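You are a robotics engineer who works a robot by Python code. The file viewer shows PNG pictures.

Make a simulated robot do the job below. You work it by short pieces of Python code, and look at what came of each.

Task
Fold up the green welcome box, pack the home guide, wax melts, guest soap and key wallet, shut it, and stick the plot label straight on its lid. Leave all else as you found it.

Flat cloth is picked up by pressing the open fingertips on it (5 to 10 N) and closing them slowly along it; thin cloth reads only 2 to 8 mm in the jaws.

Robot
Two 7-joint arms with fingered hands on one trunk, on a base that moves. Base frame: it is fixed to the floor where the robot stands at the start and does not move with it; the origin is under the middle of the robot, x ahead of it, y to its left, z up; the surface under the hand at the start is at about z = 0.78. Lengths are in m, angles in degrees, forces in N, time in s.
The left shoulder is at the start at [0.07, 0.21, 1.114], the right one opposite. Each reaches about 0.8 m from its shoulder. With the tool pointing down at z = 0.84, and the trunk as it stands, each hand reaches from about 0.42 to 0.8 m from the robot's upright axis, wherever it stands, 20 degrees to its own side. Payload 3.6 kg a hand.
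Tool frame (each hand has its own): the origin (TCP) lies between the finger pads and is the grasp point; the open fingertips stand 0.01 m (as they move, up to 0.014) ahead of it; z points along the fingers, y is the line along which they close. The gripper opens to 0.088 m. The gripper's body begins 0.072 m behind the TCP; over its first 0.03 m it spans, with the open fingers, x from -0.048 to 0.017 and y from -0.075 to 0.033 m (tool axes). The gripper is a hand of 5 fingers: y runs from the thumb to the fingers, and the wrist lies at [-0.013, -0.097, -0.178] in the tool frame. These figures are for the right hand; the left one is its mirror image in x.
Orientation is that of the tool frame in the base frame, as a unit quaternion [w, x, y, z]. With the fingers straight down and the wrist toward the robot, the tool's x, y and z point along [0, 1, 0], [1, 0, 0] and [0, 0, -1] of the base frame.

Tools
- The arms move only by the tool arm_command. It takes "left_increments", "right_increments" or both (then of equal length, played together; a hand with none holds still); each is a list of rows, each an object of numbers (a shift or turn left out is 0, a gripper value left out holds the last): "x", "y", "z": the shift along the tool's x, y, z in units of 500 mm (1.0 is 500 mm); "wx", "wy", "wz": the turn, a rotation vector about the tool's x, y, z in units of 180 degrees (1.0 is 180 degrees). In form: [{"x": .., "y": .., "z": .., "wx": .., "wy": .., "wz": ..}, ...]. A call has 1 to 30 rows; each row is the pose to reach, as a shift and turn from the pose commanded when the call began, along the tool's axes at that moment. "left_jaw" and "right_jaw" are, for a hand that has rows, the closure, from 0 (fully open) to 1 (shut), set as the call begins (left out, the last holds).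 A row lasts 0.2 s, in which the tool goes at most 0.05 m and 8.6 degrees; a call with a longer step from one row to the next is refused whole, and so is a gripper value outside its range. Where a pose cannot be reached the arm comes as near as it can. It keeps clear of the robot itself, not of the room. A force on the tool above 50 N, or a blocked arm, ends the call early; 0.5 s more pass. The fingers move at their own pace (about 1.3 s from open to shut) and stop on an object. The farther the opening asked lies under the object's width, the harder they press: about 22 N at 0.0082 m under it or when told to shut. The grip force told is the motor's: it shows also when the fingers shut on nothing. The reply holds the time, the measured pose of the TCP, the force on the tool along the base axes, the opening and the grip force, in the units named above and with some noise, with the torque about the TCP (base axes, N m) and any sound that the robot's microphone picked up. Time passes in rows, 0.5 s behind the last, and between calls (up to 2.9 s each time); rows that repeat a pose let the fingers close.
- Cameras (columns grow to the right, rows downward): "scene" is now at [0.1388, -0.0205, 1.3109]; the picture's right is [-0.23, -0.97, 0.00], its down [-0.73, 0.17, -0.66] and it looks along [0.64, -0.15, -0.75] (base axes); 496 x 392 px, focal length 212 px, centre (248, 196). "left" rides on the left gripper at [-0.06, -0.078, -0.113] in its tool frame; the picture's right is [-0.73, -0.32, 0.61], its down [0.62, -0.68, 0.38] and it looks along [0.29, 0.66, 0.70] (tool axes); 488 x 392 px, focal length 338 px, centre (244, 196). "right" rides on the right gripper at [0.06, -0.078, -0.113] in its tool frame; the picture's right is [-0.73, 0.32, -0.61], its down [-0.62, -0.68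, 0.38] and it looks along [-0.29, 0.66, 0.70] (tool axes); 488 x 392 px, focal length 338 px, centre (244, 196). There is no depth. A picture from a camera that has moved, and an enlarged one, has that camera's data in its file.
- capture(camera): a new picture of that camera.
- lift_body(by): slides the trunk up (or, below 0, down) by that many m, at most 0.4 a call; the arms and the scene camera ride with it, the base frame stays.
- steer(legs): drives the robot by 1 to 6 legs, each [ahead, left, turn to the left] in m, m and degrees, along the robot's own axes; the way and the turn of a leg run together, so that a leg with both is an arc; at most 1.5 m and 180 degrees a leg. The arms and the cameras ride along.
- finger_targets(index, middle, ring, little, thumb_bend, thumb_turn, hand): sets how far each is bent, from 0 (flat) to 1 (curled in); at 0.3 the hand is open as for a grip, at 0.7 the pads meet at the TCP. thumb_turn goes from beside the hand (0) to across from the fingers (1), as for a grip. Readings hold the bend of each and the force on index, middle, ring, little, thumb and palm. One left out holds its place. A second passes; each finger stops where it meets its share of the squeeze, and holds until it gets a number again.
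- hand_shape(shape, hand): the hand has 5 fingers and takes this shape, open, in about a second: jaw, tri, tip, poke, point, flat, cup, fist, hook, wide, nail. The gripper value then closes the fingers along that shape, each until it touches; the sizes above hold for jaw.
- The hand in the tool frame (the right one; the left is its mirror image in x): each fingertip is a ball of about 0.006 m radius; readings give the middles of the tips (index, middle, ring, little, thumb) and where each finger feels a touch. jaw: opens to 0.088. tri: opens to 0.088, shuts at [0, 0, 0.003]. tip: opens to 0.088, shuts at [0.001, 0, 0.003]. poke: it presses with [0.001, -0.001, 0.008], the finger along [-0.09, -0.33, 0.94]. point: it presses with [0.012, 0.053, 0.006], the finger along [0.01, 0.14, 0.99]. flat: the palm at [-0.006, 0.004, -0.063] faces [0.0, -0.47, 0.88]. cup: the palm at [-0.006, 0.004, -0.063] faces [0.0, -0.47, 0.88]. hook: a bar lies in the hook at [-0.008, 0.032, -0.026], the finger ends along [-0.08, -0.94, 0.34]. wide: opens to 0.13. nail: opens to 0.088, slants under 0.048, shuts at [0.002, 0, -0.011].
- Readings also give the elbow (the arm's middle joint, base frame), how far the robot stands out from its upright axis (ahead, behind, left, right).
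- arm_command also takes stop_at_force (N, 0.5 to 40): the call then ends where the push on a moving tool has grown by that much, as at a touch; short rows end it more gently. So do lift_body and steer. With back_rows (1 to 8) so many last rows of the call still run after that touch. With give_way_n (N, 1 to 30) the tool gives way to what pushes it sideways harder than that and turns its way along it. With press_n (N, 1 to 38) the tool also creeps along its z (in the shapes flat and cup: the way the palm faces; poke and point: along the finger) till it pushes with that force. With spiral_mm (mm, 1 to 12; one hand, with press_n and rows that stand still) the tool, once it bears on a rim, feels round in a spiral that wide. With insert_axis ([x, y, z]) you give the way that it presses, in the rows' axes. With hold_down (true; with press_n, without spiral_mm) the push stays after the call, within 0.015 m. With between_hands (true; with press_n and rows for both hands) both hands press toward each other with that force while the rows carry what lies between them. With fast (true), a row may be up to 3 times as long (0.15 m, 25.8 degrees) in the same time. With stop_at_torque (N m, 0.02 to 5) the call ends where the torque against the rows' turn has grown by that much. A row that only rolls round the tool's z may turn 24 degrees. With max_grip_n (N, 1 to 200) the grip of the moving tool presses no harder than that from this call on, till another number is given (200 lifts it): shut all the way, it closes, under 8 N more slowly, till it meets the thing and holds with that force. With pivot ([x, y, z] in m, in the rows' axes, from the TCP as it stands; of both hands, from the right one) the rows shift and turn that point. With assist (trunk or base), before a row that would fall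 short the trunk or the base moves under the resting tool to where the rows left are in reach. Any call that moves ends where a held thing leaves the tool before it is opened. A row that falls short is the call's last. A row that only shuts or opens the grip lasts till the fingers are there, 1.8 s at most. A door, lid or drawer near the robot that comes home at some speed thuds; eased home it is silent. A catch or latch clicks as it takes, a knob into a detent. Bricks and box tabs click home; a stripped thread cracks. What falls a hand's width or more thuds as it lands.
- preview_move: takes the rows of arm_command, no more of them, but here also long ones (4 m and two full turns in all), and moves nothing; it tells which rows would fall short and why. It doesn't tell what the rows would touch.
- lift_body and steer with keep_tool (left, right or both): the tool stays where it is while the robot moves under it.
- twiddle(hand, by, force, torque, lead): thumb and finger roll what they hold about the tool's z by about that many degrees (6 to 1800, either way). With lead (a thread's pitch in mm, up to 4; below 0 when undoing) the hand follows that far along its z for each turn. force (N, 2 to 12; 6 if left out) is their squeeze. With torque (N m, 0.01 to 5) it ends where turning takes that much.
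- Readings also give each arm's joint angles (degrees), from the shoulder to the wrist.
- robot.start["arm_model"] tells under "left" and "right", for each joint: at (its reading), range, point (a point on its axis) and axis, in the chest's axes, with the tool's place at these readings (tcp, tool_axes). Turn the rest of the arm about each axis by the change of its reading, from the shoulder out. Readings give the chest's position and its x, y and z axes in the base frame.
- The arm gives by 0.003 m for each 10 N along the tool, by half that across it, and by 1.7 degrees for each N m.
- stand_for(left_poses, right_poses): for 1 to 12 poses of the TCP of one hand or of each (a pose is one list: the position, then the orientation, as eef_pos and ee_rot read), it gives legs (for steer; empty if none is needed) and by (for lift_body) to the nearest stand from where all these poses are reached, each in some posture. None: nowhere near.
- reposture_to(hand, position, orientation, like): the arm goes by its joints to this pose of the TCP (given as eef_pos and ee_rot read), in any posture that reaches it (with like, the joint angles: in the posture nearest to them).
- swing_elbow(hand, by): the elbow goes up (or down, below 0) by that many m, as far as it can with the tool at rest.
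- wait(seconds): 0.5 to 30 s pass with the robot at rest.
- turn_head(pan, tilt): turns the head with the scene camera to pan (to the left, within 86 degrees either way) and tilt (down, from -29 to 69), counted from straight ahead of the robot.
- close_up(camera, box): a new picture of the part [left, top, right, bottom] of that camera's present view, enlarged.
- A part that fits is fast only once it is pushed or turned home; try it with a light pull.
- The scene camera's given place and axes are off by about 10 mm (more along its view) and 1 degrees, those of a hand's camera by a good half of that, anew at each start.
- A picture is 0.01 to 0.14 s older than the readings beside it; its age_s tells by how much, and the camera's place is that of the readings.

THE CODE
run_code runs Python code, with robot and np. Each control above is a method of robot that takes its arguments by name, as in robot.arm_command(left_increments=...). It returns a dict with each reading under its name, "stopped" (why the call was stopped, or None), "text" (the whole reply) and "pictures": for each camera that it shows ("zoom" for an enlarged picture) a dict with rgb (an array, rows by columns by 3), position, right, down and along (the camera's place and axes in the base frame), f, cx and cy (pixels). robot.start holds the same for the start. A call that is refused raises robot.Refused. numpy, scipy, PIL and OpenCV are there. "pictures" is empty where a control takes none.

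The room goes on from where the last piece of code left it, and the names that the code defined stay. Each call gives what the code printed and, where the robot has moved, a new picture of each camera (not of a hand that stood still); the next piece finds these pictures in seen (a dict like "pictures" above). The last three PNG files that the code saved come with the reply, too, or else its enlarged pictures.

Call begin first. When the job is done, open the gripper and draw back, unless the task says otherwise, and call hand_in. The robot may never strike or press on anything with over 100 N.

Request:
begin()

```text
The code runs in /workdir/runs/start0.
clock: 0.0
left_eef_pos: [0.5268, 0.1777, 0.9996]
left_ee_rot: [0.0, 0.707, 0.708, 0.0]
left_ft_force: [-0.5, 0.7, -0.3]
left_wrist_torque: [-0.02, 0.01, 0.01]
left_finger_gap: 0.0877
left_grip_force: 0.1
left_shape: jaw
left_bend: [0.3, 0.3, 0.3, 0.3, 0.3, 0.97]
left_finger forces: [0.1, 0.0, 0.1, 0.0, 0.0, 0.0]
left_fingertips: [[-0.0049, 0.0495, 0.0022], [0.0083, 0.0499, 0.0026], [0.0233, 0.0505, -0.0005], [0.0363, 0.0472, -0.0169], [0.0003, -0.0505, 0.0008]]
left_joint angles: [96.0, 53.1, -84.8, 116.9, 64.3, -80.9, 65.0]
left_elbow: [0.2758, 0.4371, 1.137]
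right_eef_pos: [0.4925, -0.2842, 1.0741]
right_ee_rot: [-0.001, 0.708, 0.707, -0.001]
right_ft_force: [0.0, -0.5, -0.1]
right_wrist_torque: [0.01, 0.01, -0.02]
right_finger_gap: 0.0878
right_grip_force: 0.3
right_shape: jaw
right_bend: [0.3, 0.3, 0.3, 0.3, 0.3, 0.97]
right_finger forces: [0.0, 0.1, 0.0, 0.0, 0.0, 0.0]
right_fingertips: [[0.0046, 0.0491, 0.0016], [-0.0091, 0.0504, 0.0032], [-0.0229, 0.0496, 0.0002], [-0.0358, 0.048, -0.0164], [0.0002, -0.0499, 0.0013]]
right_joint angles: [-14.7, 127.2, 23.4, 117.2, 96.9, -50.3, 48.6]
right_elbow: [0.1471, -0.4464, 1.2931]
trunk travel left (down, up): [-0.65, 0.29]
robot x, y, heading: [0.0047, 0.0008, 0.2]
stands out: [0.59, 0.267, 0.503, 0.527]
chest position: [0.0015, -0.0005, 1.114]
chest axes: [[1.0, 0.0, -0.0024], [0.0, 1.0, 0.0002], [0.0024, -0.0002, 1.0]]
head pan, tilt: [-13.3, 48.8]
at 0 s; pictures: scene, right, left
```

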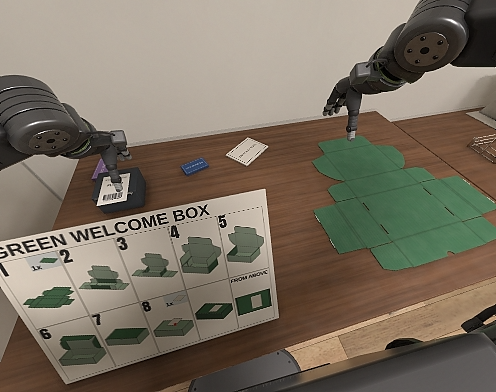

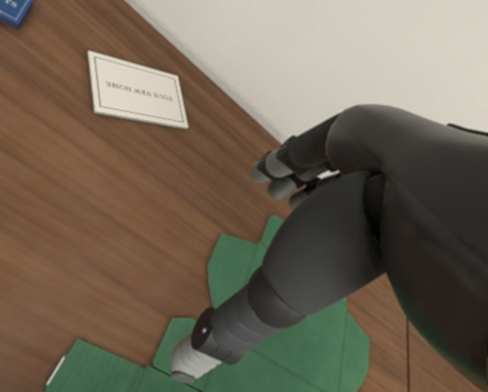

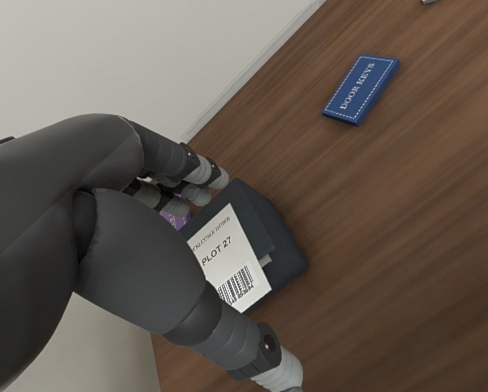

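```python
import json
print(robot.start.keys())
print(robot.start['text'][:300])
print(json.dumps(robot.start['arm_model'], default=str))
from PIL import Image
r=robot.close_up(camera='scene', box=[0,180,150,300])
r=robot.close_up(camera='scene', box=[130,180,290,300])
r=robot.close_up(camera='scene', box=[20,280,290,392])
print(r['text'])
```

```text
dict_keys(['stopped', 'text', 'clock', 'left_eef_pos', 'left_ee_rot', 'left_ft_force', 'left_wrist_torque', 'left_finger_gap', 'left_grip_force', 'left_shape', 'left_bend', 'left_finger forces', 'left_fingertips', 'left_joint angles', 'left_elbow', 'right_eef_pos', 'right_ee_rot', 'right_ft_force', 'right_wrist_torque', 'right_finger_gap', 'right_grip_force', 'right_shape', 'right_bend', 'right_finger forces', 'right_fingertips', 'right_joint angles', 'right_elbow', 'trunk travel left (down, up)', 'robot x, y, heading', 'stands out', 'chest position', 'chest axes', 'head pan, tilt', 'pictures', 'arm_model'])
clock: 0.0
left_eef_pos: [0.5268, 0.1777, 0.9996]
left_ee_rot: [0.0, 0.707, 0.708, 0.0]
left_ft_force: [-0.5, 0.7, -0.3]
left_wrist_torque: [-0.02, 0.01, 0.01]
left_finger_gap: 0.0877
left_grip_force: 0.1
left_shape: jaw
left_bend: [0.3, 0.3, 0.3, 0.3, 0.3, 0.97]
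left_finger forces: [0.1, 0.0, 0.1, 
{"left": {"at": [95.99, 53.14, -84.82, 116.91, 64.35, -80.92, 64.98], "range": [[-66.0, 170.0], [-23.0, 147.0], [-147.0, 147.0], [2.0, 144.0], [-164.0, 164.0], [-81.0, 81.0], [-172.0, 172.0]], "point": [[0.0673, 0.1426, 0.0003], [0.0673, 0.2106, 0.0003], [0.1222, 0.2842, 0.0061], [0.273, 0.4386, 0.0249], [0.3387, 0.3681, 0.0408], [0.4234, 0.1909, 0.066], [0.4567, 0.1909, 0.0222]], "axis": [[0.0, -1.0, 0.0002], [-0.1068, 0.0002, 0.9943], [-0.5964, -0.8001, -0.0639], [0.1782, -0.0544, -0.9825], [-0.428, 0.8948, -0.1272], [-0.7216, -0.423, -0.5481], [-0.605, 0.0002, 0.7963]], "slides": [false, false, false, false, false, false, false], "tcp": [0.521, 0.1783, -0.1115], "tool_axes": [[0.0, 1.0, -0.0003], [1.0, 0.0, 0.0039], [0.0039, -0.0003, -1.0]]}, "right": {"at": [-14.7, 127.2, 23.35, 117.22, 96.87, -50.29, 48.64], "range": [[-66.0, 170.0], [-23.0, 147.0], [-147.0, 147.0], [2.0, 144.0], [-164.0, 164.0], [-81.0, 81.0], [-172.0, 172.0]], "point": [[0.0673, -0.1421, 0.0003], [0.0673, -0.21, 0.0004], [0.0813, -0.2833, 0.0542], [0.1421, -0.4474, 0.1821], [0.2326, -0.411, 0.1795], [0.3893, -0.2966, 0.1396], [0.4226, -0.2966, 0.0958]], "axis": [[0.0, -1.0, 0.0002], [-0.9679, 0.0001, 0.2514], [0.152, -0.7964, 0.5854], [-0.1998, 0.5553, 0.8073], [0.7913, 0.5774, -0.2013], [0.5977, -0.6607, 0.4541], [0.605, -0.0001, -0.7963]], "slides": [false, false, false, false, false, false, false], "tcp": [0.4869, -0.284, -0.0378], "tool_axes": [[-0.0001, 1.0, -0.0001], [1.0, 0.0001, 0.0039], [0.0039, -0.0001, -1.0]]}}
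1.84 times; it has an f, cx and cy of its own
at 0 s; pictures: 002_zoom.png, 003_zoom.png, 004_zoom.png
```

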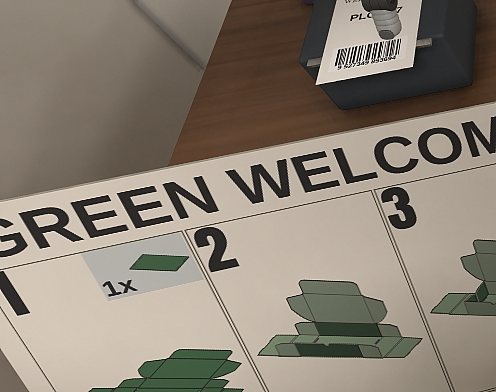

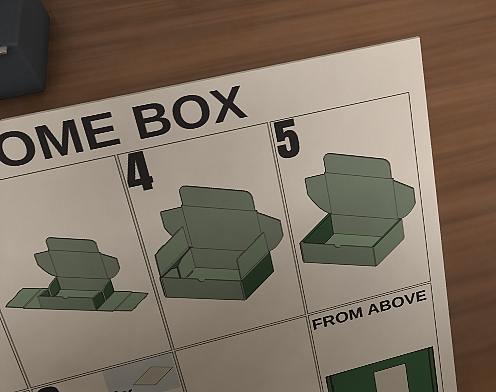

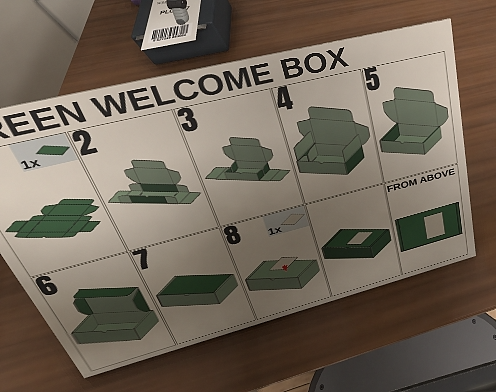

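```python
r=robot.close_up(camera='scene', box=[10,255,92,320])
r=robot.close_up(camera='scene', box=[62,245,144,310])
r=robot.close_up(camera='scene', box=[112,232,194,297])
print(r['text'])
```

```text
6.03 times; it has an f, cx and cy of its own
at 0 s; pictures: 005_zoom.png, 006_zoom.png, 007_zoom.png
```

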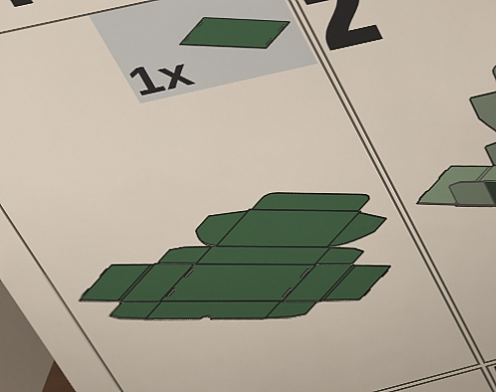

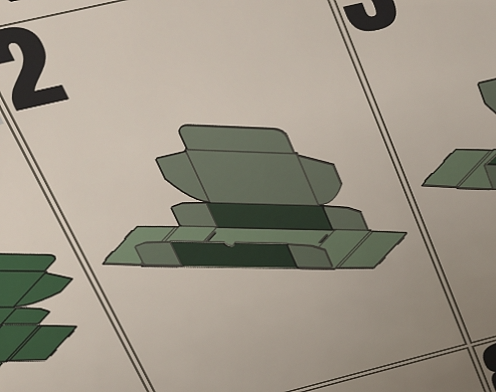

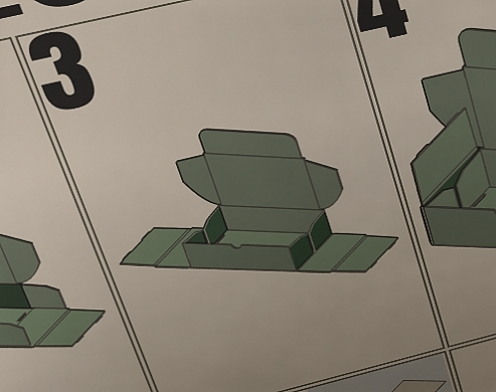

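```python
r=robot.close_up(camera='scene', box=[162,220,244,285])
r=robot.close_up(camera='scene', box=[205,208,287,273])
r=robot.close_up(camera='scene', box=[42,315,124,380])
print(r['text'])
```

```text
6.03 times; it has an f, cx and cy of its own
at 0 s; pictures: 008_zoom.png, 009_zoom.png, 010_zoom.png
```

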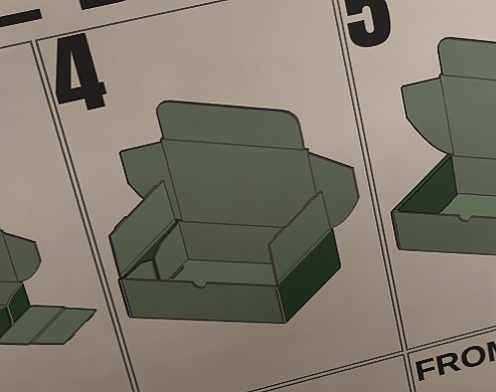

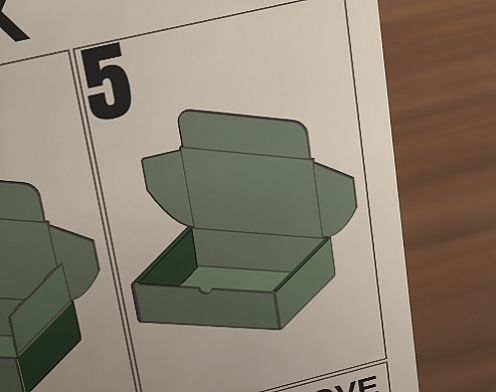

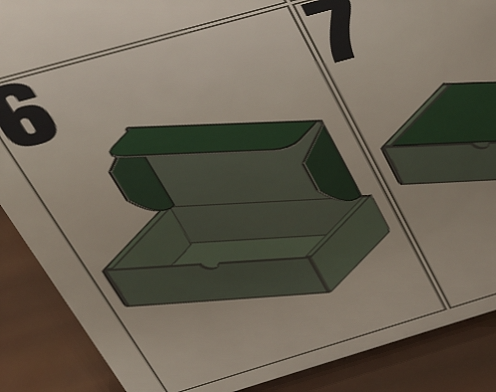

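```python
r=robot.close_up(camera='scene', box=[88,300,170,365])
r=robot.close_up(camera='scene', box=[136,288,218,353])
r=robot.close_up(camera='scene', box=[198,270,280,335])
print(r['text'])
```

```text
6.03 times; it has an f, cx and cy of its own
at 0 s; pictures: 011_zoom.png, 012_zoom.png, 013_zoom.png
```

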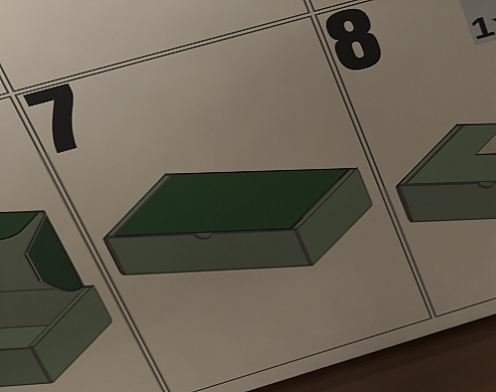

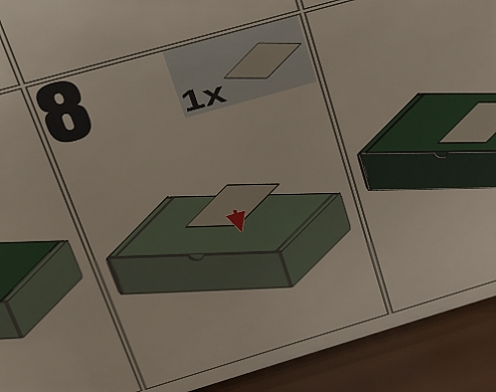

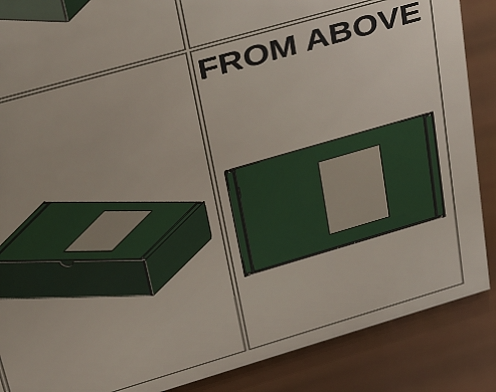

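```python
r=robot.close_up(camera='scene', box=[300,125,496,280])
r=robot.close_up(camera='scene', box=[170,110,290,205])
r=robot.close_up(camera='scene', box=[70,140,170,220])
print(r['text'])
```

```text
4.90 times; it has an f, cx and cy of its own
at 0 s; pictures: 014_zoom.png, 015_zoom.png, 016_zoom.png
```

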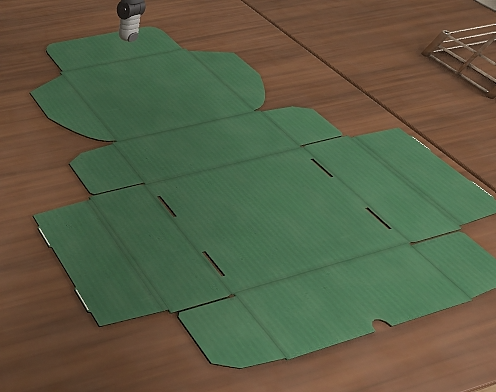

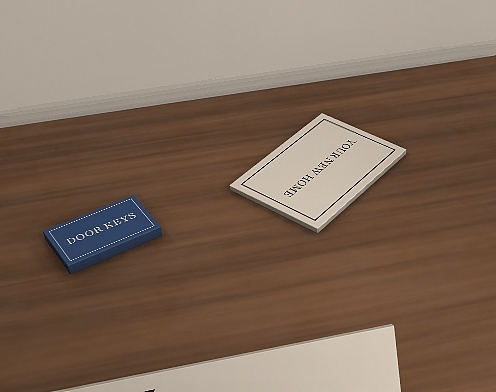

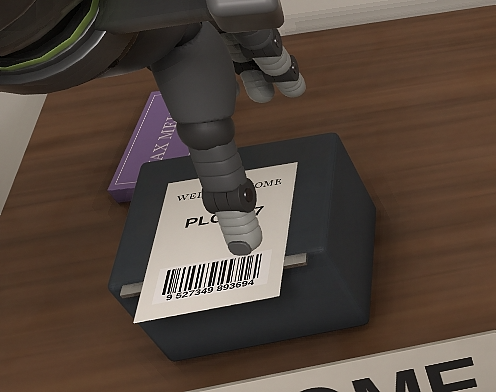

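```python
import os, cv2
def save(p, name, scale=1):
    im=Image.fromarray(p['rgb'] if isinstance(p,dict) else p)
    if scale!=1: im=im.resize((int(im.width*scale),int(im.height*scale)),Image.LANCZOS)
    im.save(name)
P0={k:v for k,v in robot.start['pictures'].items()}
views={}
for i,(pan,tilt) in enumerate([(-55,45),(35,40),(-30,65)]):
    r=robot.turn_head(pan=pan,tilt=tilt)
    p=robot.capture(camera='scene')['pictures']['scene']
    views[(pan,tilt)]=p
    save(p,f'v{i}.png',2)
print({k:v for k,v in p.items() if k!='rgb'})
print(r['text'])
```

```text
{'position': array([ 0.1113, -0.0339,  1.2891]), 'right': array([-0.5003, -0.8659,  0.001 ]), 'down': array([-0.7851,  0.4531, -0.4222]), 'along': array([ 0.3651, -0.212 , -0.9065]), 'f': 212.4, 'cx': 248.0, 'cy': 196.0, 'age_s': 0.02}
clock: 5.3
left_eef_pos: [0.5269, 0.1777, 1.0]
left_ee_rot: [0.0, 0.707, 0.708, 0.0]
left_ft_force: [-0.4, -1.2, 0.1]
left_wrist_torque: [-0.02, -0.05, 0.02]
left_finger_gap: 0.0877
left_grip_force: 0.0
left_shape: jaw
left_bend: [0.3, 0.3, 0.3, 0.3, 0.3, 0.97]
left_finger forces: [0.0, 0.1, 0.0, 0.1, 0.0, 0.0]
left_fingertips: [[-0.0049, 0.0495, 0.0022], [0.0083, 0.0499, 0.0026], [0.0233, 0.0505, -0.0005], [0.0363, 0.0472, -0.0169], [0.0003, -0.0505, 0.0008]]
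left_joint angles: [96.0, 53.1, -84.8, 116.8, 64.5, -81.0, 64.9]
left_elbow: [0.2754, 0.4357, 1.1394]
right_eef_pos: [0.4927, -0.2842, 1.0744]
right_ee_rot: [-0.001, 0.708, 0.707, -0.001]
right_ft_force: [0.3, 0.0, -1.3]
right_wrist_torque: [0.0, 0.01, -0.02]
right_finger_gap: 0.0878
right_grip_force: 0.1
right_shape: jaw
right_bend: [0.3, 0.3, 0.3, 0.3, 0.3, 0.97]
right_finger forces: [0.1, 0.0, 0.0, 0.0, 0.0, 0.0]
right_fingertips: [[0.0046, 0.0491, 0.0016], [-0.0091, 0.0504, 0.0032], [-0.0229, 0.0496, 0.0002], [-0.0358, 0.048, -0.0164], [0.0002, -0.0499, 0.0013]]
right_joint angles: [-14.8, 127.2, 23.4, 117.1, 97.0, -50.3, 48.5]
right_elbow: [0.1466, -0.4468, 1.2951]
trunk travel left (down, up): [-0.65, 0.29]
robot x, y, heading: [0.0047, 0.0008, 0.2]
stands out: [0.59, 0.267, 0.503, 0.527]
chest position: [0.0015, -0.0005, 1.114]
chest axes: [[1.0, 0.0, -0.0024], [0.0, 1.0, 0.0002], [0.0024, -0.0002, 1.0]]
head pan, tilt: [-30.0, 64.9]
at 5 s; pictures: scene, v0.png, v1.png, v2.png
```

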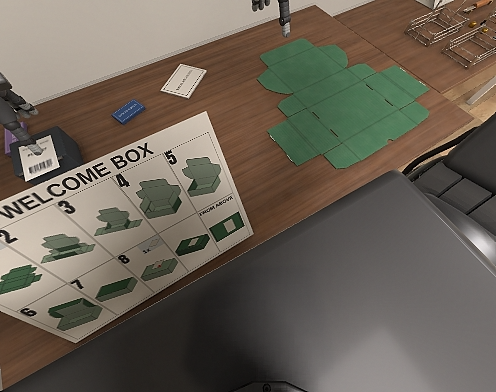

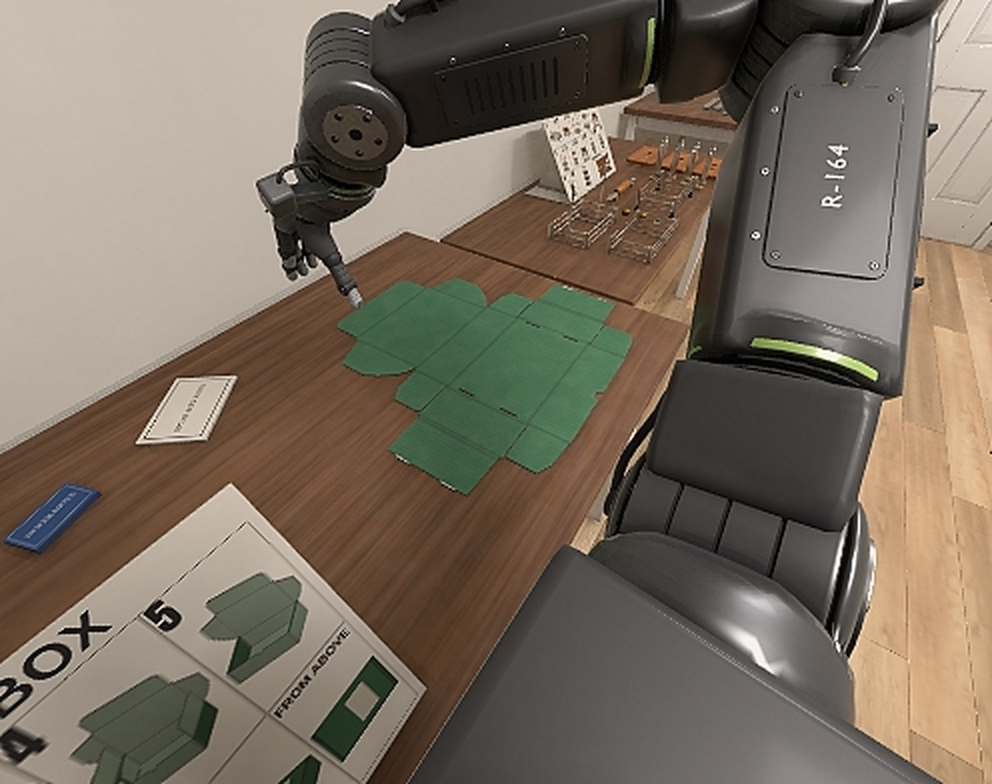

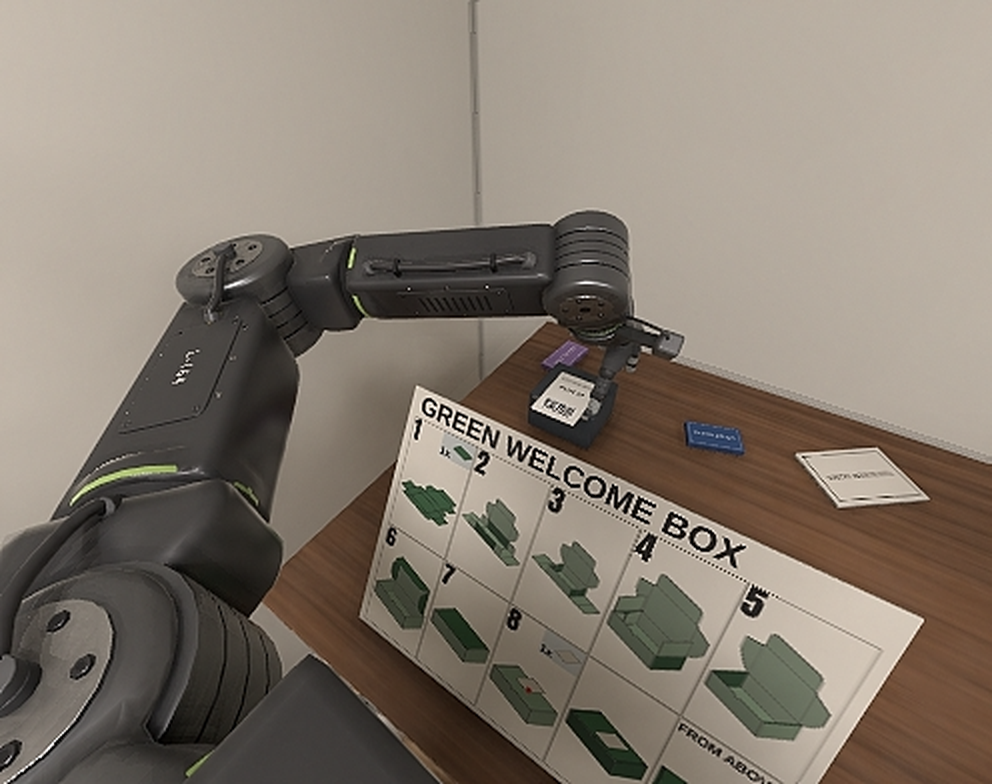

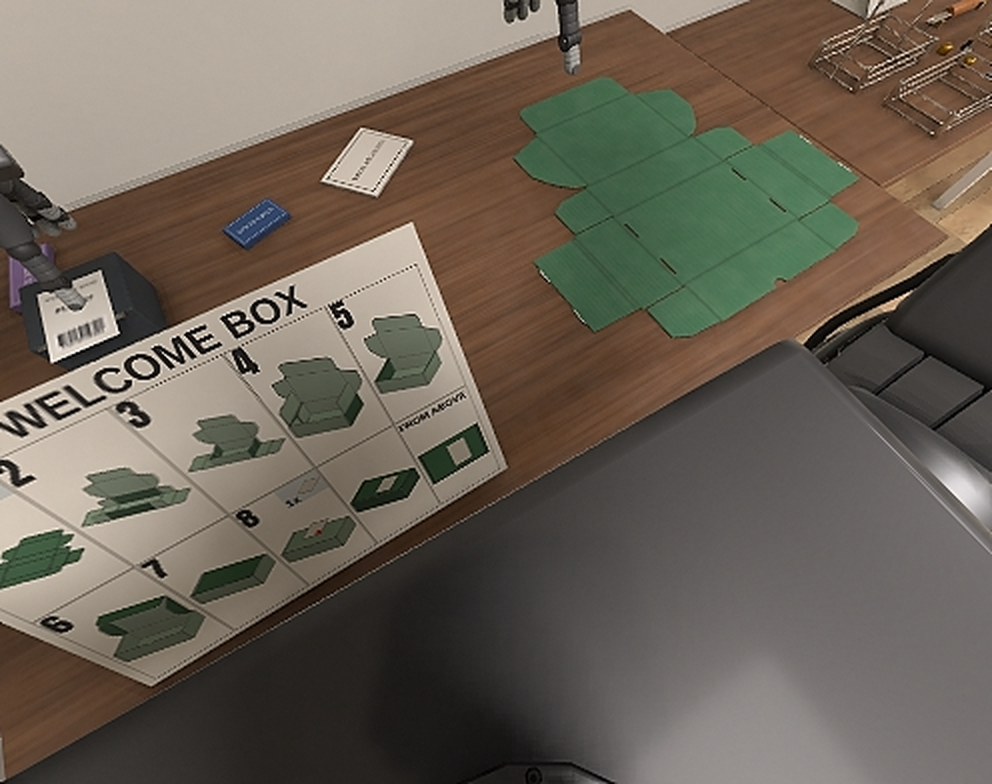

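```python
from scipy.spatial.transform import Rotation as Rot, Slerp
np.set_printoptions(precision=4,suppress=True,linewidth=160)
S={}
def upd(r):
    for k,v in r.items():
        if k not in('pictures',): S[k]=v
    return r
upd(r)
def q2R(q): return Rot.from_quat([q[1],q[2],q[3],q[0]]).as_matrix()
def R2q(R):
    q=Rot.from_matrix(R).as_quat(); return [float(q[3]),float(q[0]),float(q[1]),float(q[2])]
def pose(h): return np.array(S[h+'_eef_pos'],float), q2R(S[h+'_ee_rot'])
def ray(p,u,v):
    d=np.array(p['along'])+np.array(p['right'])*(u-p['cx'])/p['f']+np.array(p['down'])*(v-p['cy'])/p['f']
    return np.array(p['position']), d/np.linalg.norm(d)
def onz(p,u,v,z=0.78):
    o,d=ray(p,u,v); return o+d*(z-o[2])/d[2]
def proj(p,X):
    X=np.atleast_2d(X)-np.array(p['position'])
    zc=X@np.array(p['along'])
    return np.stack([p['cx']+p['f']*(X@np.array(p['right']))/zc, p['cy']+p['f']*(X@np.array(p['down']))/zc],-1)
def cap(c): return robot.capture(camera=c)['pictures'][c]
def zoom(c,box): return robot.close_up(camera=c,box=[int(round(b)) for b in box])['pictures']['zoom']
r=upd(robot.lift_body(by=0.25))
r=upd(robot.turn_head(pan=5,tilt=55))
p=cap('scene'); views['hi']=p
save(p,'a.png',2)
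print(r['text'])
```

```text
clock: 10.1
left_eef_pos: [0.5264, 0.1773, 1.2489]
left_ee_rot: [0.0, 0.707, 0.708, 0.0]
left_ft_force: [0.2, 0.4, 0.4]
left_wrist_torque: [0.01, -0.01, 0.02]
left_finger_gap: 0.0877
left_grip_force: 0.0
left_shape: jaw
left_bend: [0.3, 0.3, 0.3, 0.3, 0.3, 0.97]
left_finger forces: [0.0, 0.0, 0.0, 0.0, 0.0, 0.0]
left_fingertips: [[-0.0049, 0.0495, 0.0022], [0.0083, 0.0499, 0.0026], [0.0233, 0.0505, -0.0005], [0.0363, 0.0472, -0.0169], [0.0003, -0.0505, 0.0008]]
left_joint angles: [96.0, 53.1, -84.6, 116.9, 64.5, -81.1, 64.8]
left_elbow: [0.2755, 0.4363, 1.3871]
right_eef_pos: [0.4928, -0.2852, 1.3242]
right_ee_rot: [-0.001, 0.708, 0.707, -0.001]
right_ft_force: [-0.3, 1.2, -0.6]
right_wrist_torque: [0.01, 0.0, 0.0]
right_finger_gap: 0.0878
right_grip_force: 0.1
right_shape: jaw
right_bend: [0.3, 0.3, 0.3, 0.3, 0.3, 0.97]
right_finger forces: [0.1, 0.1, 0.0, 0.0, 0.0, 0.0]
right_fingertips: [[0.0046, 0.0491, 0.0016], [-0.0091, 0.0504, 0.0032], [-0.0229, 0.0496, 0.0002], [-0.0358, 0.048, -0.0164], [0.0002, -0.0499, 0.0013]]
right_joint angles: [-14.5, 127.2, 23.3, 117.2, 97.2, -50.4, 48.4]
right_elbow: [0.146, -0.4479, 1.546]
trunk travel left (down, up): [-0.9, 0.04]
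robot x, y, heading: [0.0047, 0.0008, 0.2]
stands out: [0.59, 0.267, 0.503, 0.527]
chest position: [0.0033, 0.0009, 1.3637]
chest axes: [[1.0, 0.0, -0.0024], [0.0, 1.0, 0.0003], [0.0024, -0.0003, 1.0]]
head pan, tilt: [4.9, 55.0]
at 10 s; pictures: scene, right, left, a.png
```

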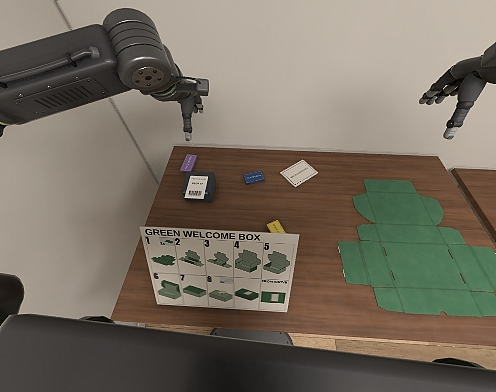

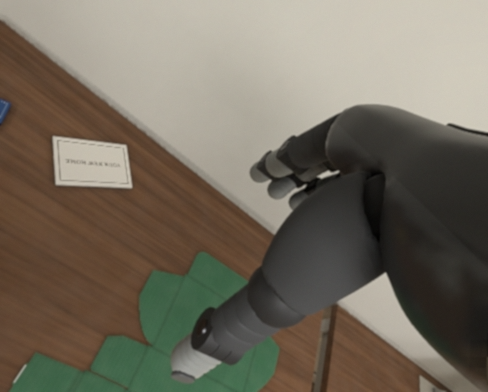

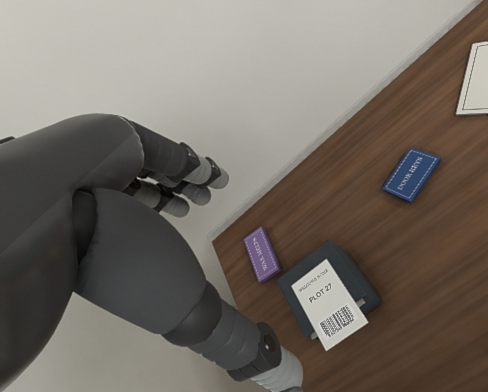

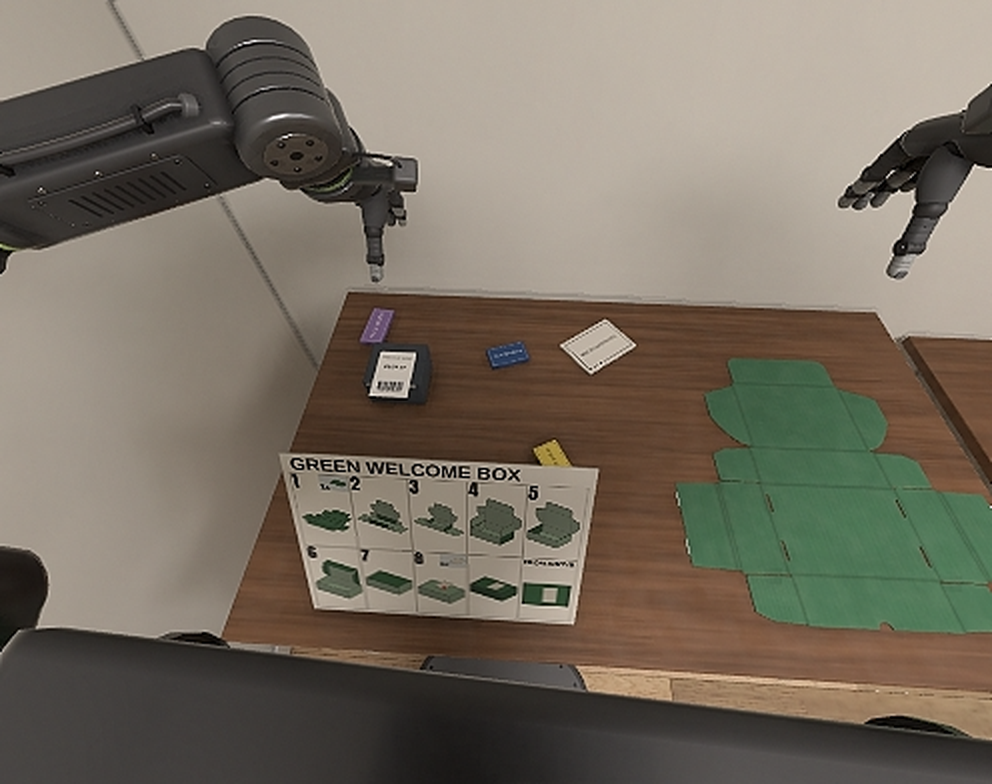

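```python
def ortho(ps, xr, yr, z=0.78, res=0.001, grid=0.1, lab=True):
    # image: up = +x, left = +y
    xs=np.arange(xr[1],xr[0],-res); ys=np.arange(yr[1],yr[0],-res)
    X,Y=np.meshgrid(xs,ys,indexing='ij')
    Pw=np.stack([X,Y,np.full_like(X,z)],-1).reshape(-1,3)
    out=np.zeros((len(xs),len(ys),3),np.uint8)
    if isinstance(ps,dict): ps=[ps]
    for p in ps:
        uv=proj(p,Pw).reshape(len(xs),len(ys),2).astype(np.float32)
        zc=((Pw-np.array(p['position']))@np.array(p['along'])).reshape(len(xs),len(ys))
        h,w=p['rgb'].shape[:2]
        im=cv2.remap(np.ascontiguousarray(p['rgb']),uv[...,0]-0.5,uv[...,1]-0.5,cv2.INTER_CUBIC,borderMode=cv2.BORDER_REPLICATE)
        m=(uv[...,0]>1)&(uv[...,0]<w-1)&(uv[...,1]>1)&(uv[...,1]<h-1)&(zc>0)
        out[m]=im[m]
    if grid:
        ov=out.copy()
        for x in np.arange(np.ceil(xr[0]/grid)*grid,xr[1],grid):
            i=int(round((xr[1]-x)/res)); cv2.line(ov,(0,i),(out.shape[1],i),(255,255,255),1)
        for y in np.arange(np.ceil(yr[0]/grid)*grid,yr[1],grid):
            j=int(round((yr[1]-y)/res)); cv2.line(ov,(j,0),(j,out.shape[0]),(255,255,255),1)
        out=cv2.addWeighted(out,0.8,ov,0.2,0)
        for x in np.arange(np.ceil(xr[0]/grid)*grid,xr[1],grid):
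            i=int(round((xr[1]-x)/res)); cv2.putText(out,f'{x:.2f}',(2,i-2),0,0.4,(255,255,0),1)
        for y in np.arange(np.ceil(yr[0]/grid)*grid,yr[1],grid):
            j=int(round((yr[1]-y)/res)); cv2.putText(out,f'{y:.2f}',(j+2,12),0,0.4,(255,255,0),1)
    return out
def zoom_region(c,pts,pad=6):
    p=cap(c); uv=proj(p,np.array(pts)); lo=uv.min(0)-pad; hi=uv.max(0)+pad
    h,w=p['rgb'].shape[:2]
    return zoom(c,[max(0,lo[0]),max(0,lo[1]),min(w,hi[0]),min(h,hi[1])])
r=upd(robot.turn_head(pan=-15,tilt=58))
p=cap('scene')
zs=[p]+[zoom('scene',[x,y,x+160,y+126]) for x in (60,200,336) for y in (90,210)]
save(ortho(zs,(0.1,1.0),(-0.9,0.6),res=0.001),'o.png')
```

```text
at 11 s; pictures: scene, o.png
```

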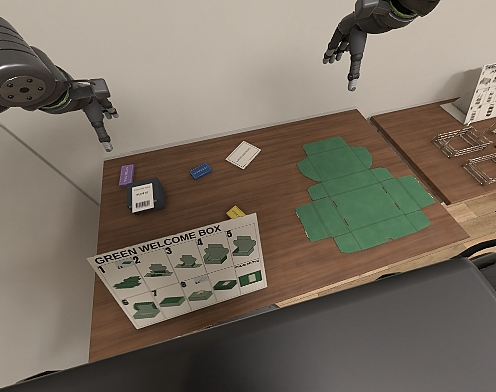

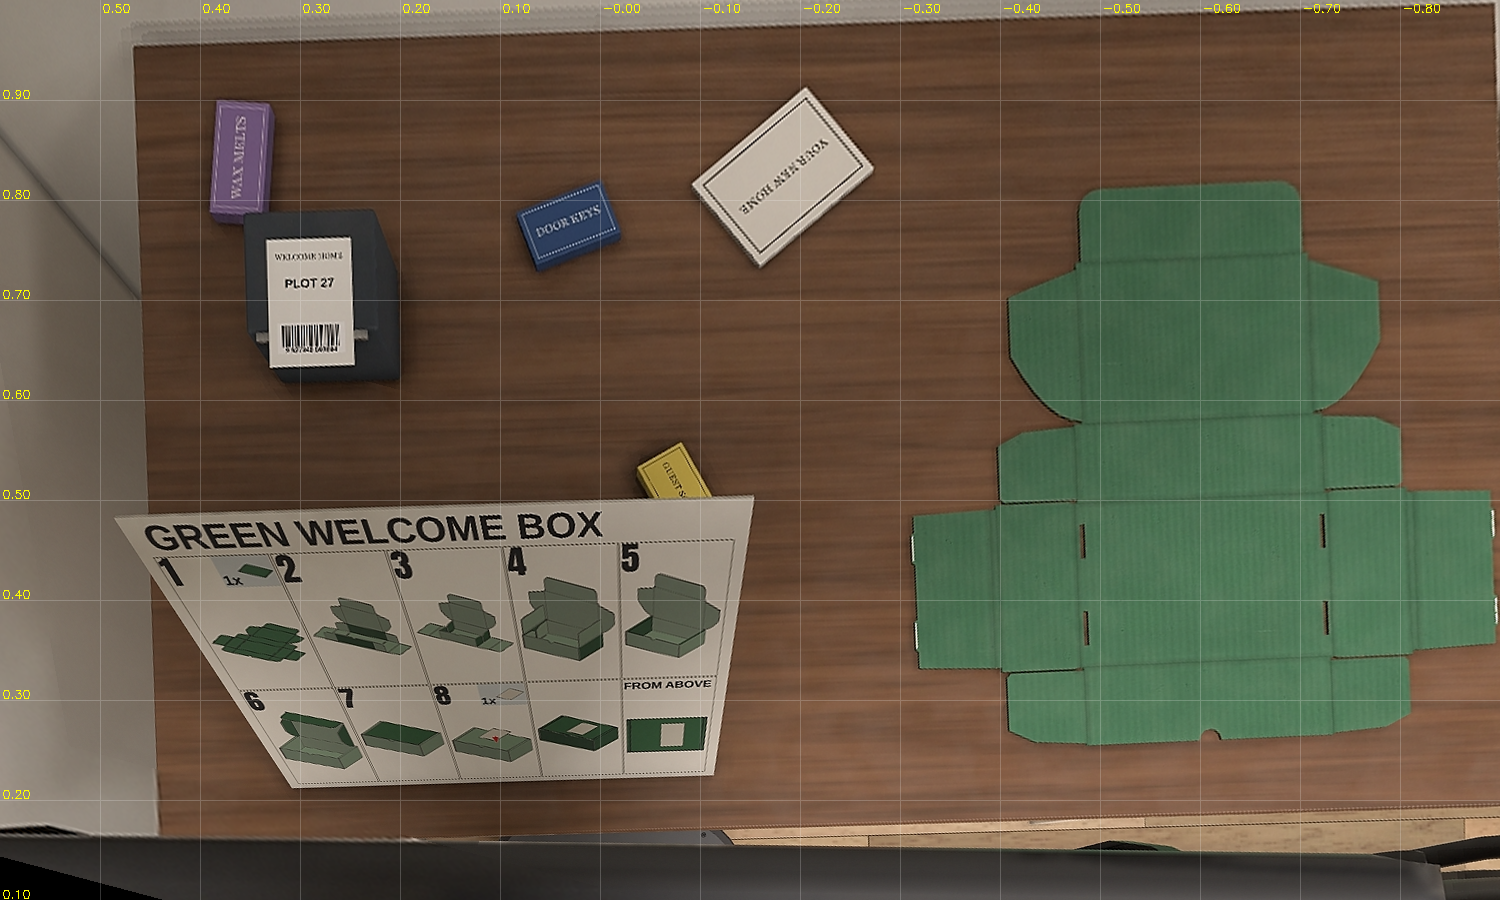

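```python
r=upd(robot.steer(legs=[[-0.14,0,0],[0,-0.6,0]]))
print(r['text'])
r=upd(robot.turn_head(pan=0,tilt=55))
```

```text
clock: 16.9
left_eef_pos: [0.4154, 0.1791, 1.2498]
left_ee_rot: [0.0, 0.706, 0.708, 0.0]
left_ft_force: [-0.1, -0.1, -0.2]
left_wrist_torque: [-0.01, 0.0, -0.02]
left_finger_gap: 0.0877
left_grip_force: 0.0
left_shape: jaw
left_bend: [0.3, 0.3, 0.3, 0.3, 0.3, 0.97]
left_finger forces: [0.1, 0.1, 0.0, 0.1, 0.1, 0.1]
left_fingertips: [[-0.0049, 0.0495, 0.0022], [0.0083, 0.0499, 0.0026], [0.0233, 0.0505, -0.0005], [0.0363, 0.0472, -0.0169], [0.0003, -0.0505, 0.0008]]
left_joint angles: [96.0, 53.1, -84.6, 116.9, 64.5, -81.2, 64.8]
left_elbow: [0.1659, 0.4388, 1.3866]
right_eef_pos: [0.3833, -0.2848, 1.3242]
right_ee_rot: [-0.001, 0.707, 0.707, -0.001]
right_ft_force: [-0.4, 0.5, 0.6]
right_wrist_torque: [0.02, 0.01, 0.0]
right_finger_gap: 0.0878
right_grip_force: 0.2
right_shape: jaw
right_bend: [0.3, 0.3, 0.3, 0.3, 0.3, 0.97]
right_finger forces: [0.1, 0.0, 0.0, 0.0, 0.0, 0.0]
right_fingertips: [[0.0046, 0.0491, 0.0016], [-0.0091, 0.0504, 0.0032], [-0.0229, 0.0496, 0.0002], [-0.0358, 0.048, -0.0164], [0.0002, -0.0499, 0.0013]]
right_joint angles: [-14.5, 127.2, 23.3, 117.1, 97.2, -50.4, 48.4]
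right_elbow: [0.0365, -0.446, 1.5489]
trunk travel left (down, up): [-0.899, 0.041]
robot x, y, heading: [-0.116, -0.0028, -0.1]
stands out: [0.59, 0.267, 0.503, 0.527]
chest position: [-0.1074, -0.0005, 1.3638]
chest axes: [[1.0, 0.0014, -0.0024], [-0.0014, 1.0, 0.0002], [0.0024, -0.0002, 1.0]]
head pan, tilt: [-14.9, 58.0]
stops so far: 1
stopped in leg 1: the robot was blocked (the scanner: something stands in the base's way); the commanded pose is now the measured one
at 18 s; pictures: scene, right, left
```

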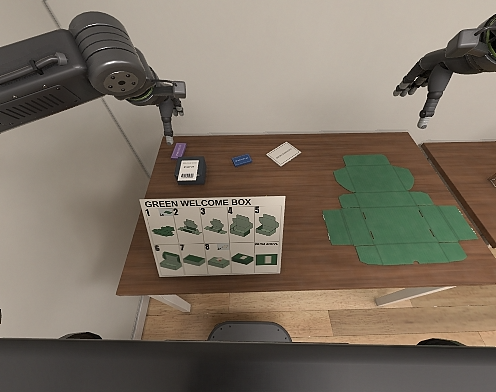

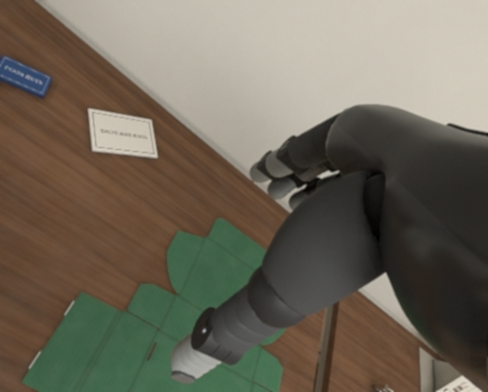

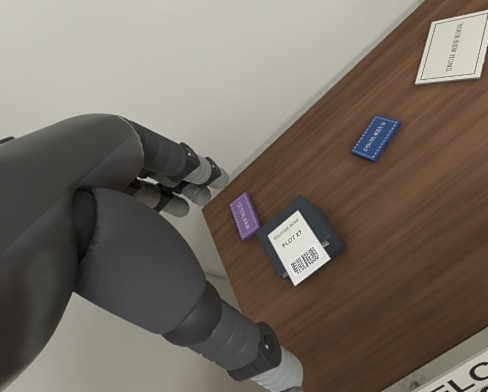

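```python
for i,(pan,tilt) in enumerate([(-86,55),(86,55),(-86,25)]):
    r=upd(robot.turn_head(pan=pan,tilt=tilt))
    p=cap('scene'); views[('b',pan,tilt)]=p
    save(p,f'v{i}.png',2)
```

```text
at 26 s; pictures: scene, v0.png, v1.png, v2.png
```

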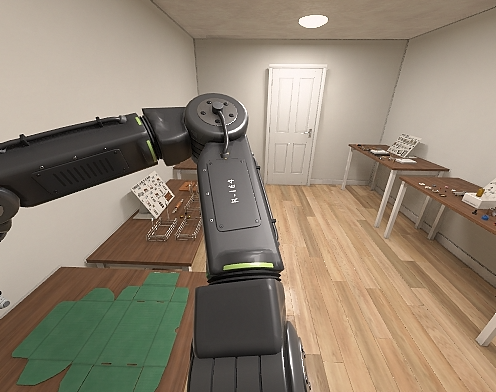

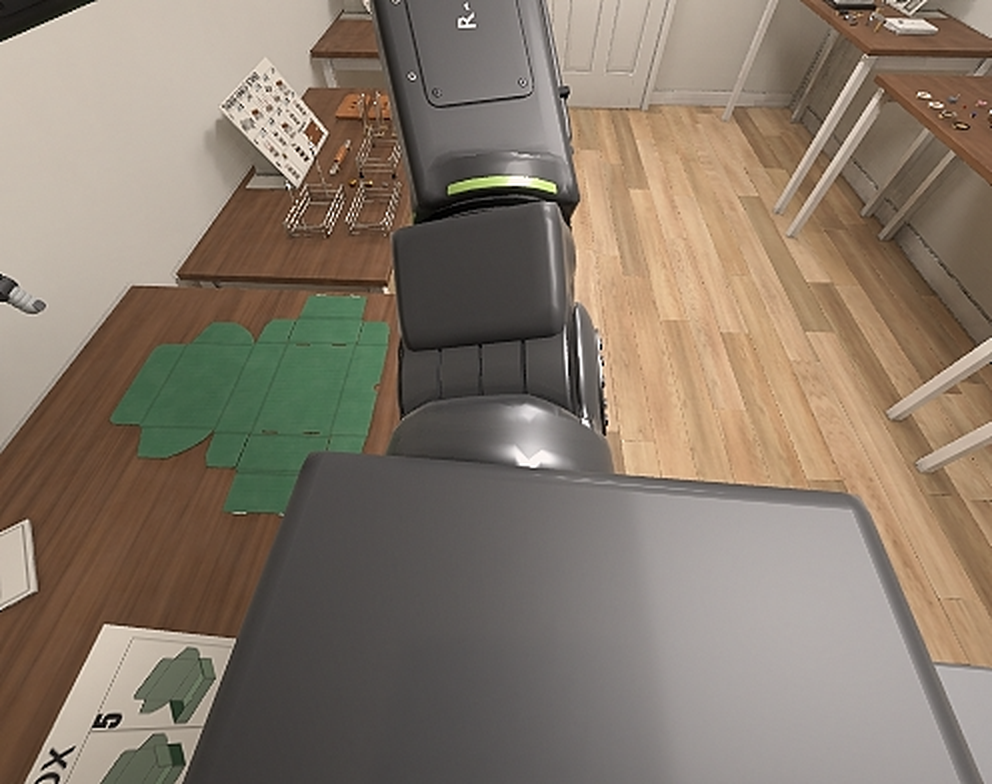

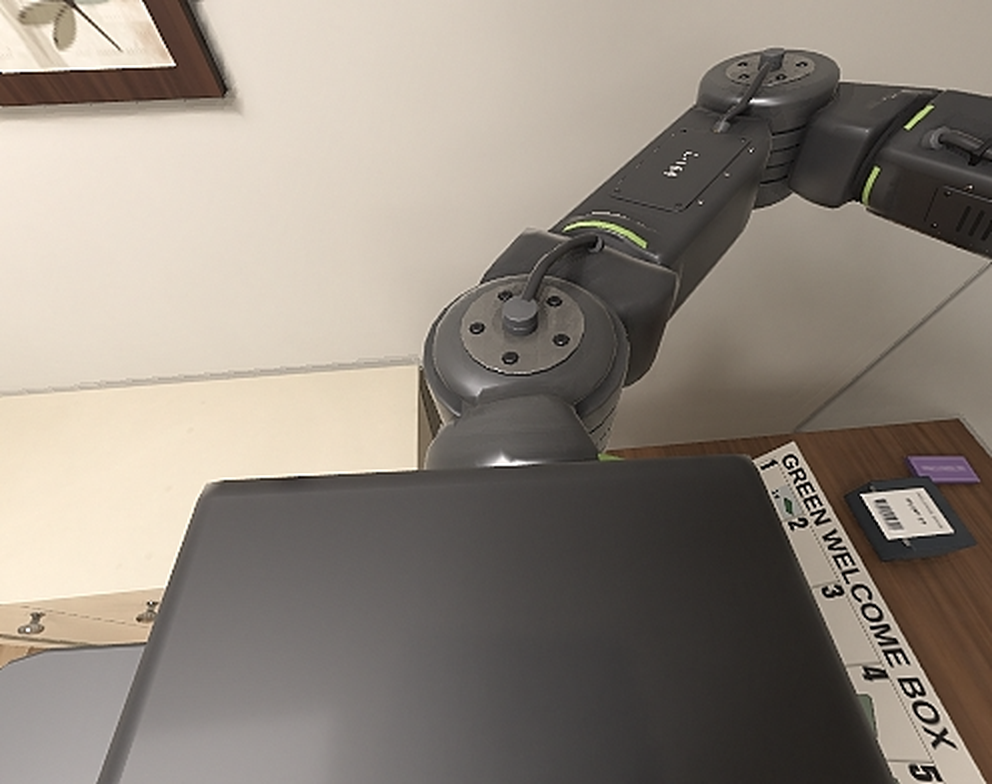

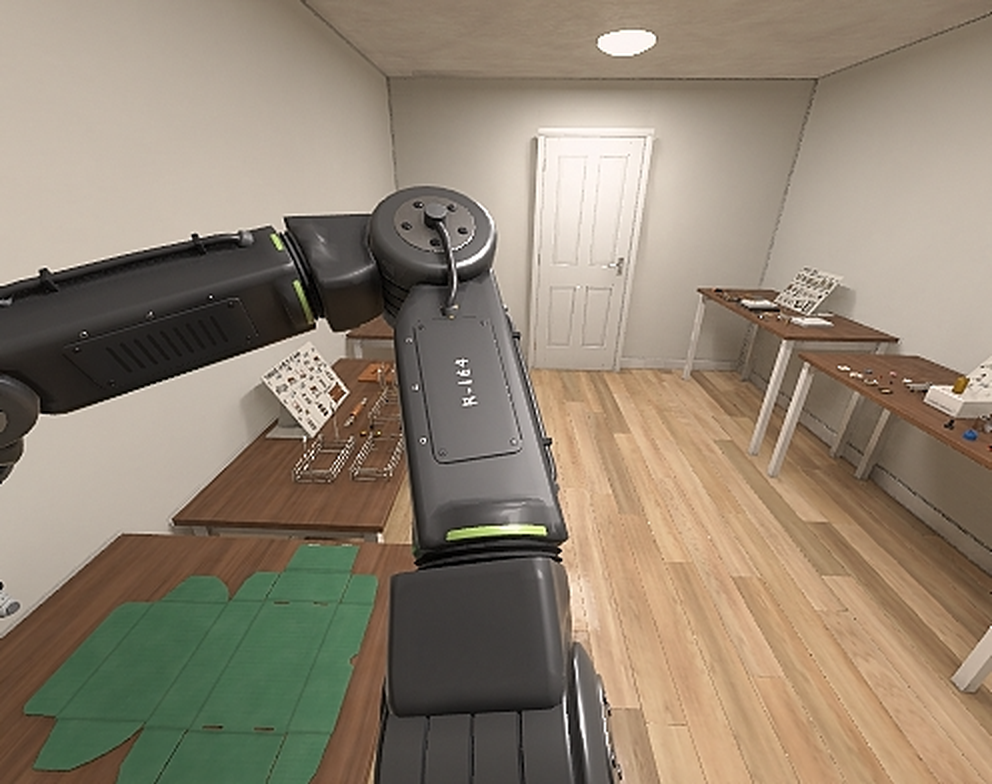

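```python
r=upd(robot.turn_head(pan=0,tilt=55))
r=upd(robot.steer(legs=[[0,-0.6,0]]))
print(r['text'])
```

```text
clock: 31.9
left_eef_pos: [0.4161, -0.4183, 1.2496]
left_ee_rot: [-0.001, 0.705, 0.709, 0.0]
left_ft_force: [0.4, -0.3, -0.5]
left_wrist_torque: [-0.01, 0.01, 0.03]
left_finger_gap: 0.0877
left_grip_force: 0.1
left_shape: jaw
left_bend: [0.3, 0.3, 0.3, 0.3, 0.3, 0.97]
left_finger forces: [0.0, 0.0, 0.0, 0.0, 0.0, 0.0]
left_fingertips: [[-0.0049, 0.0495, 0.0022], [0.0083, 0.0499, 0.0026], [0.0233, 0.0505, -0.0005], [0.0363, 0.0472, -0.0169], [0.0003, -0.0505, 0.0008]]
left_joint angles: [96.0, 53.1, -84.6, 116.9, 64.5, -81.2, 64.8]
left_elbow: [0.165, -0.1586, 1.3882]
right_eef_pos: [0.385, -0.8803, 1.3237]
right_ee_rot: [0.0, 0.705, 0.709, -0.001]
right_ft_force: [0.8, 0.1, 0.4]
right_wrist_torque: [-0.04, 0.03, -0.04]
right_finger_gap: 0.0878
right_grip_force: 0.0
right_shape: jaw
right_bend: [0.3, 0.3, 0.3, 0.3, 0.3, 0.97]
right_finger forces: [0.0, 0.0, 0.0, 0.1, 0.0, 0.1]
right_fingertips: [[0.0046, 0.0491, 0.0016], [-0.0091, 0.0504, 0.0032], [-0.0229, 0.0496, 0.0002], [-0.0358, 0.048, -0.0164], [0.0002, -0.0499, 0.0013]]
right_joint angles: [-14.5, 127.2, 23.3, 117.1, 97.2, -50.4, 48.4]
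right_elbow: [0.0393, -1.0459, 1.5452]
trunk travel left (down, up): [-0.899, 0.041]
robot x, y, heading: [-0.108, -0.5988, 0.4]
stands out: [0.59, 0.267, 0.504, 0.525]
chest position: [-0.1043, -0.5987, 1.3636]
chest axes: [[1.0, 0.005, -0.0024], [-0.005, 1.0, -0.001], [0.0024, 0.001, 1.0]]
head pan, tilt: [-0.1, 54.9]
stops so far: 1
at 32 s; pictures: scene, right, left
```

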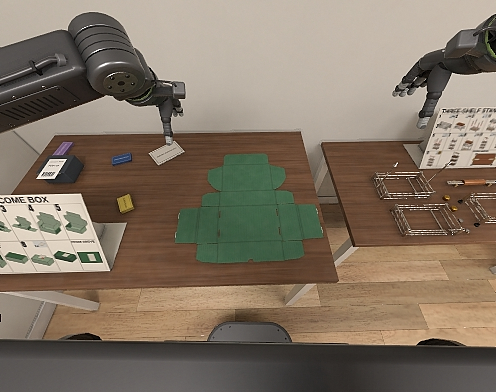

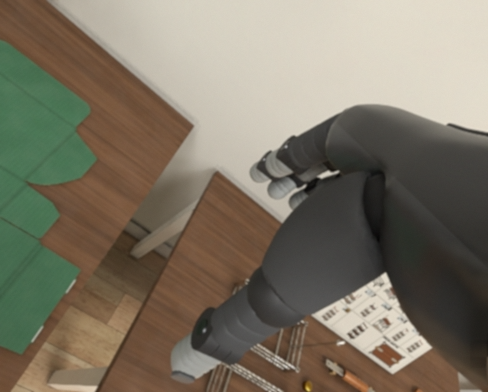

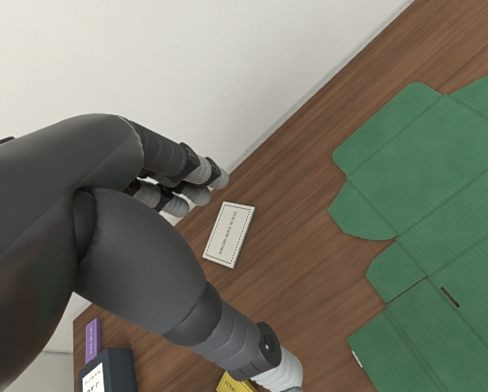

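```python
def scan(x0,x1,y0,y1,z=0.78,c='scene',n=None):
    p=cap(c); h,w=p['rgb'].shape[:2]
    uv=proj(p,np.array([[x,y,z] for x in(x0,x1) for y in (y0,y1)]))
    lo=np.maximum(uv.min(0),0); hi=np.minimum(uv.max(0),[w,h])
    bw,bh=(100,79) if n is None else n
    out=[p]
    nx=int(np.ceil((hi[0]-lo[0])/(bw-4))); ny=int(np.ceil((hi[1]-lo[1])/(bh-4)))
    for u in np.linspace(lo[0],max(lo[0],hi[0]-bw),nx):
        for v in np.linspace(lo[1],max(lo[1],hi[1]-bh),ny):
            u=min(u,w-bw); v=min(v,h-bh)
            out.append(zoom(c,[u,v,u+bw,v+bh]))
    return out
scanA=scan(0.2,0.85,-0.93,-0.28)
r=upd(robot.lift_body(by=-0.25))
r=upd(robot.turn_head(pan=0,tilt=48))
scanB=scan(0.2,0.85,-0.93,-0.28)
save(ortho(scanA,(0.15,0.9),(-0.97,-0.22),z=0.782,res=0.0007,grid=0.05),'oA.png')
save(ortho(scanB,(0.15,0.9),(-0.97,-0.22),z=0.782,res=0.0007,grid=0.05),'oB.png')
print(len(scanA),len(scanB))
```

```text
5 10
at 36 s; pictures: scene, right, left, oA.png, oB.png
```

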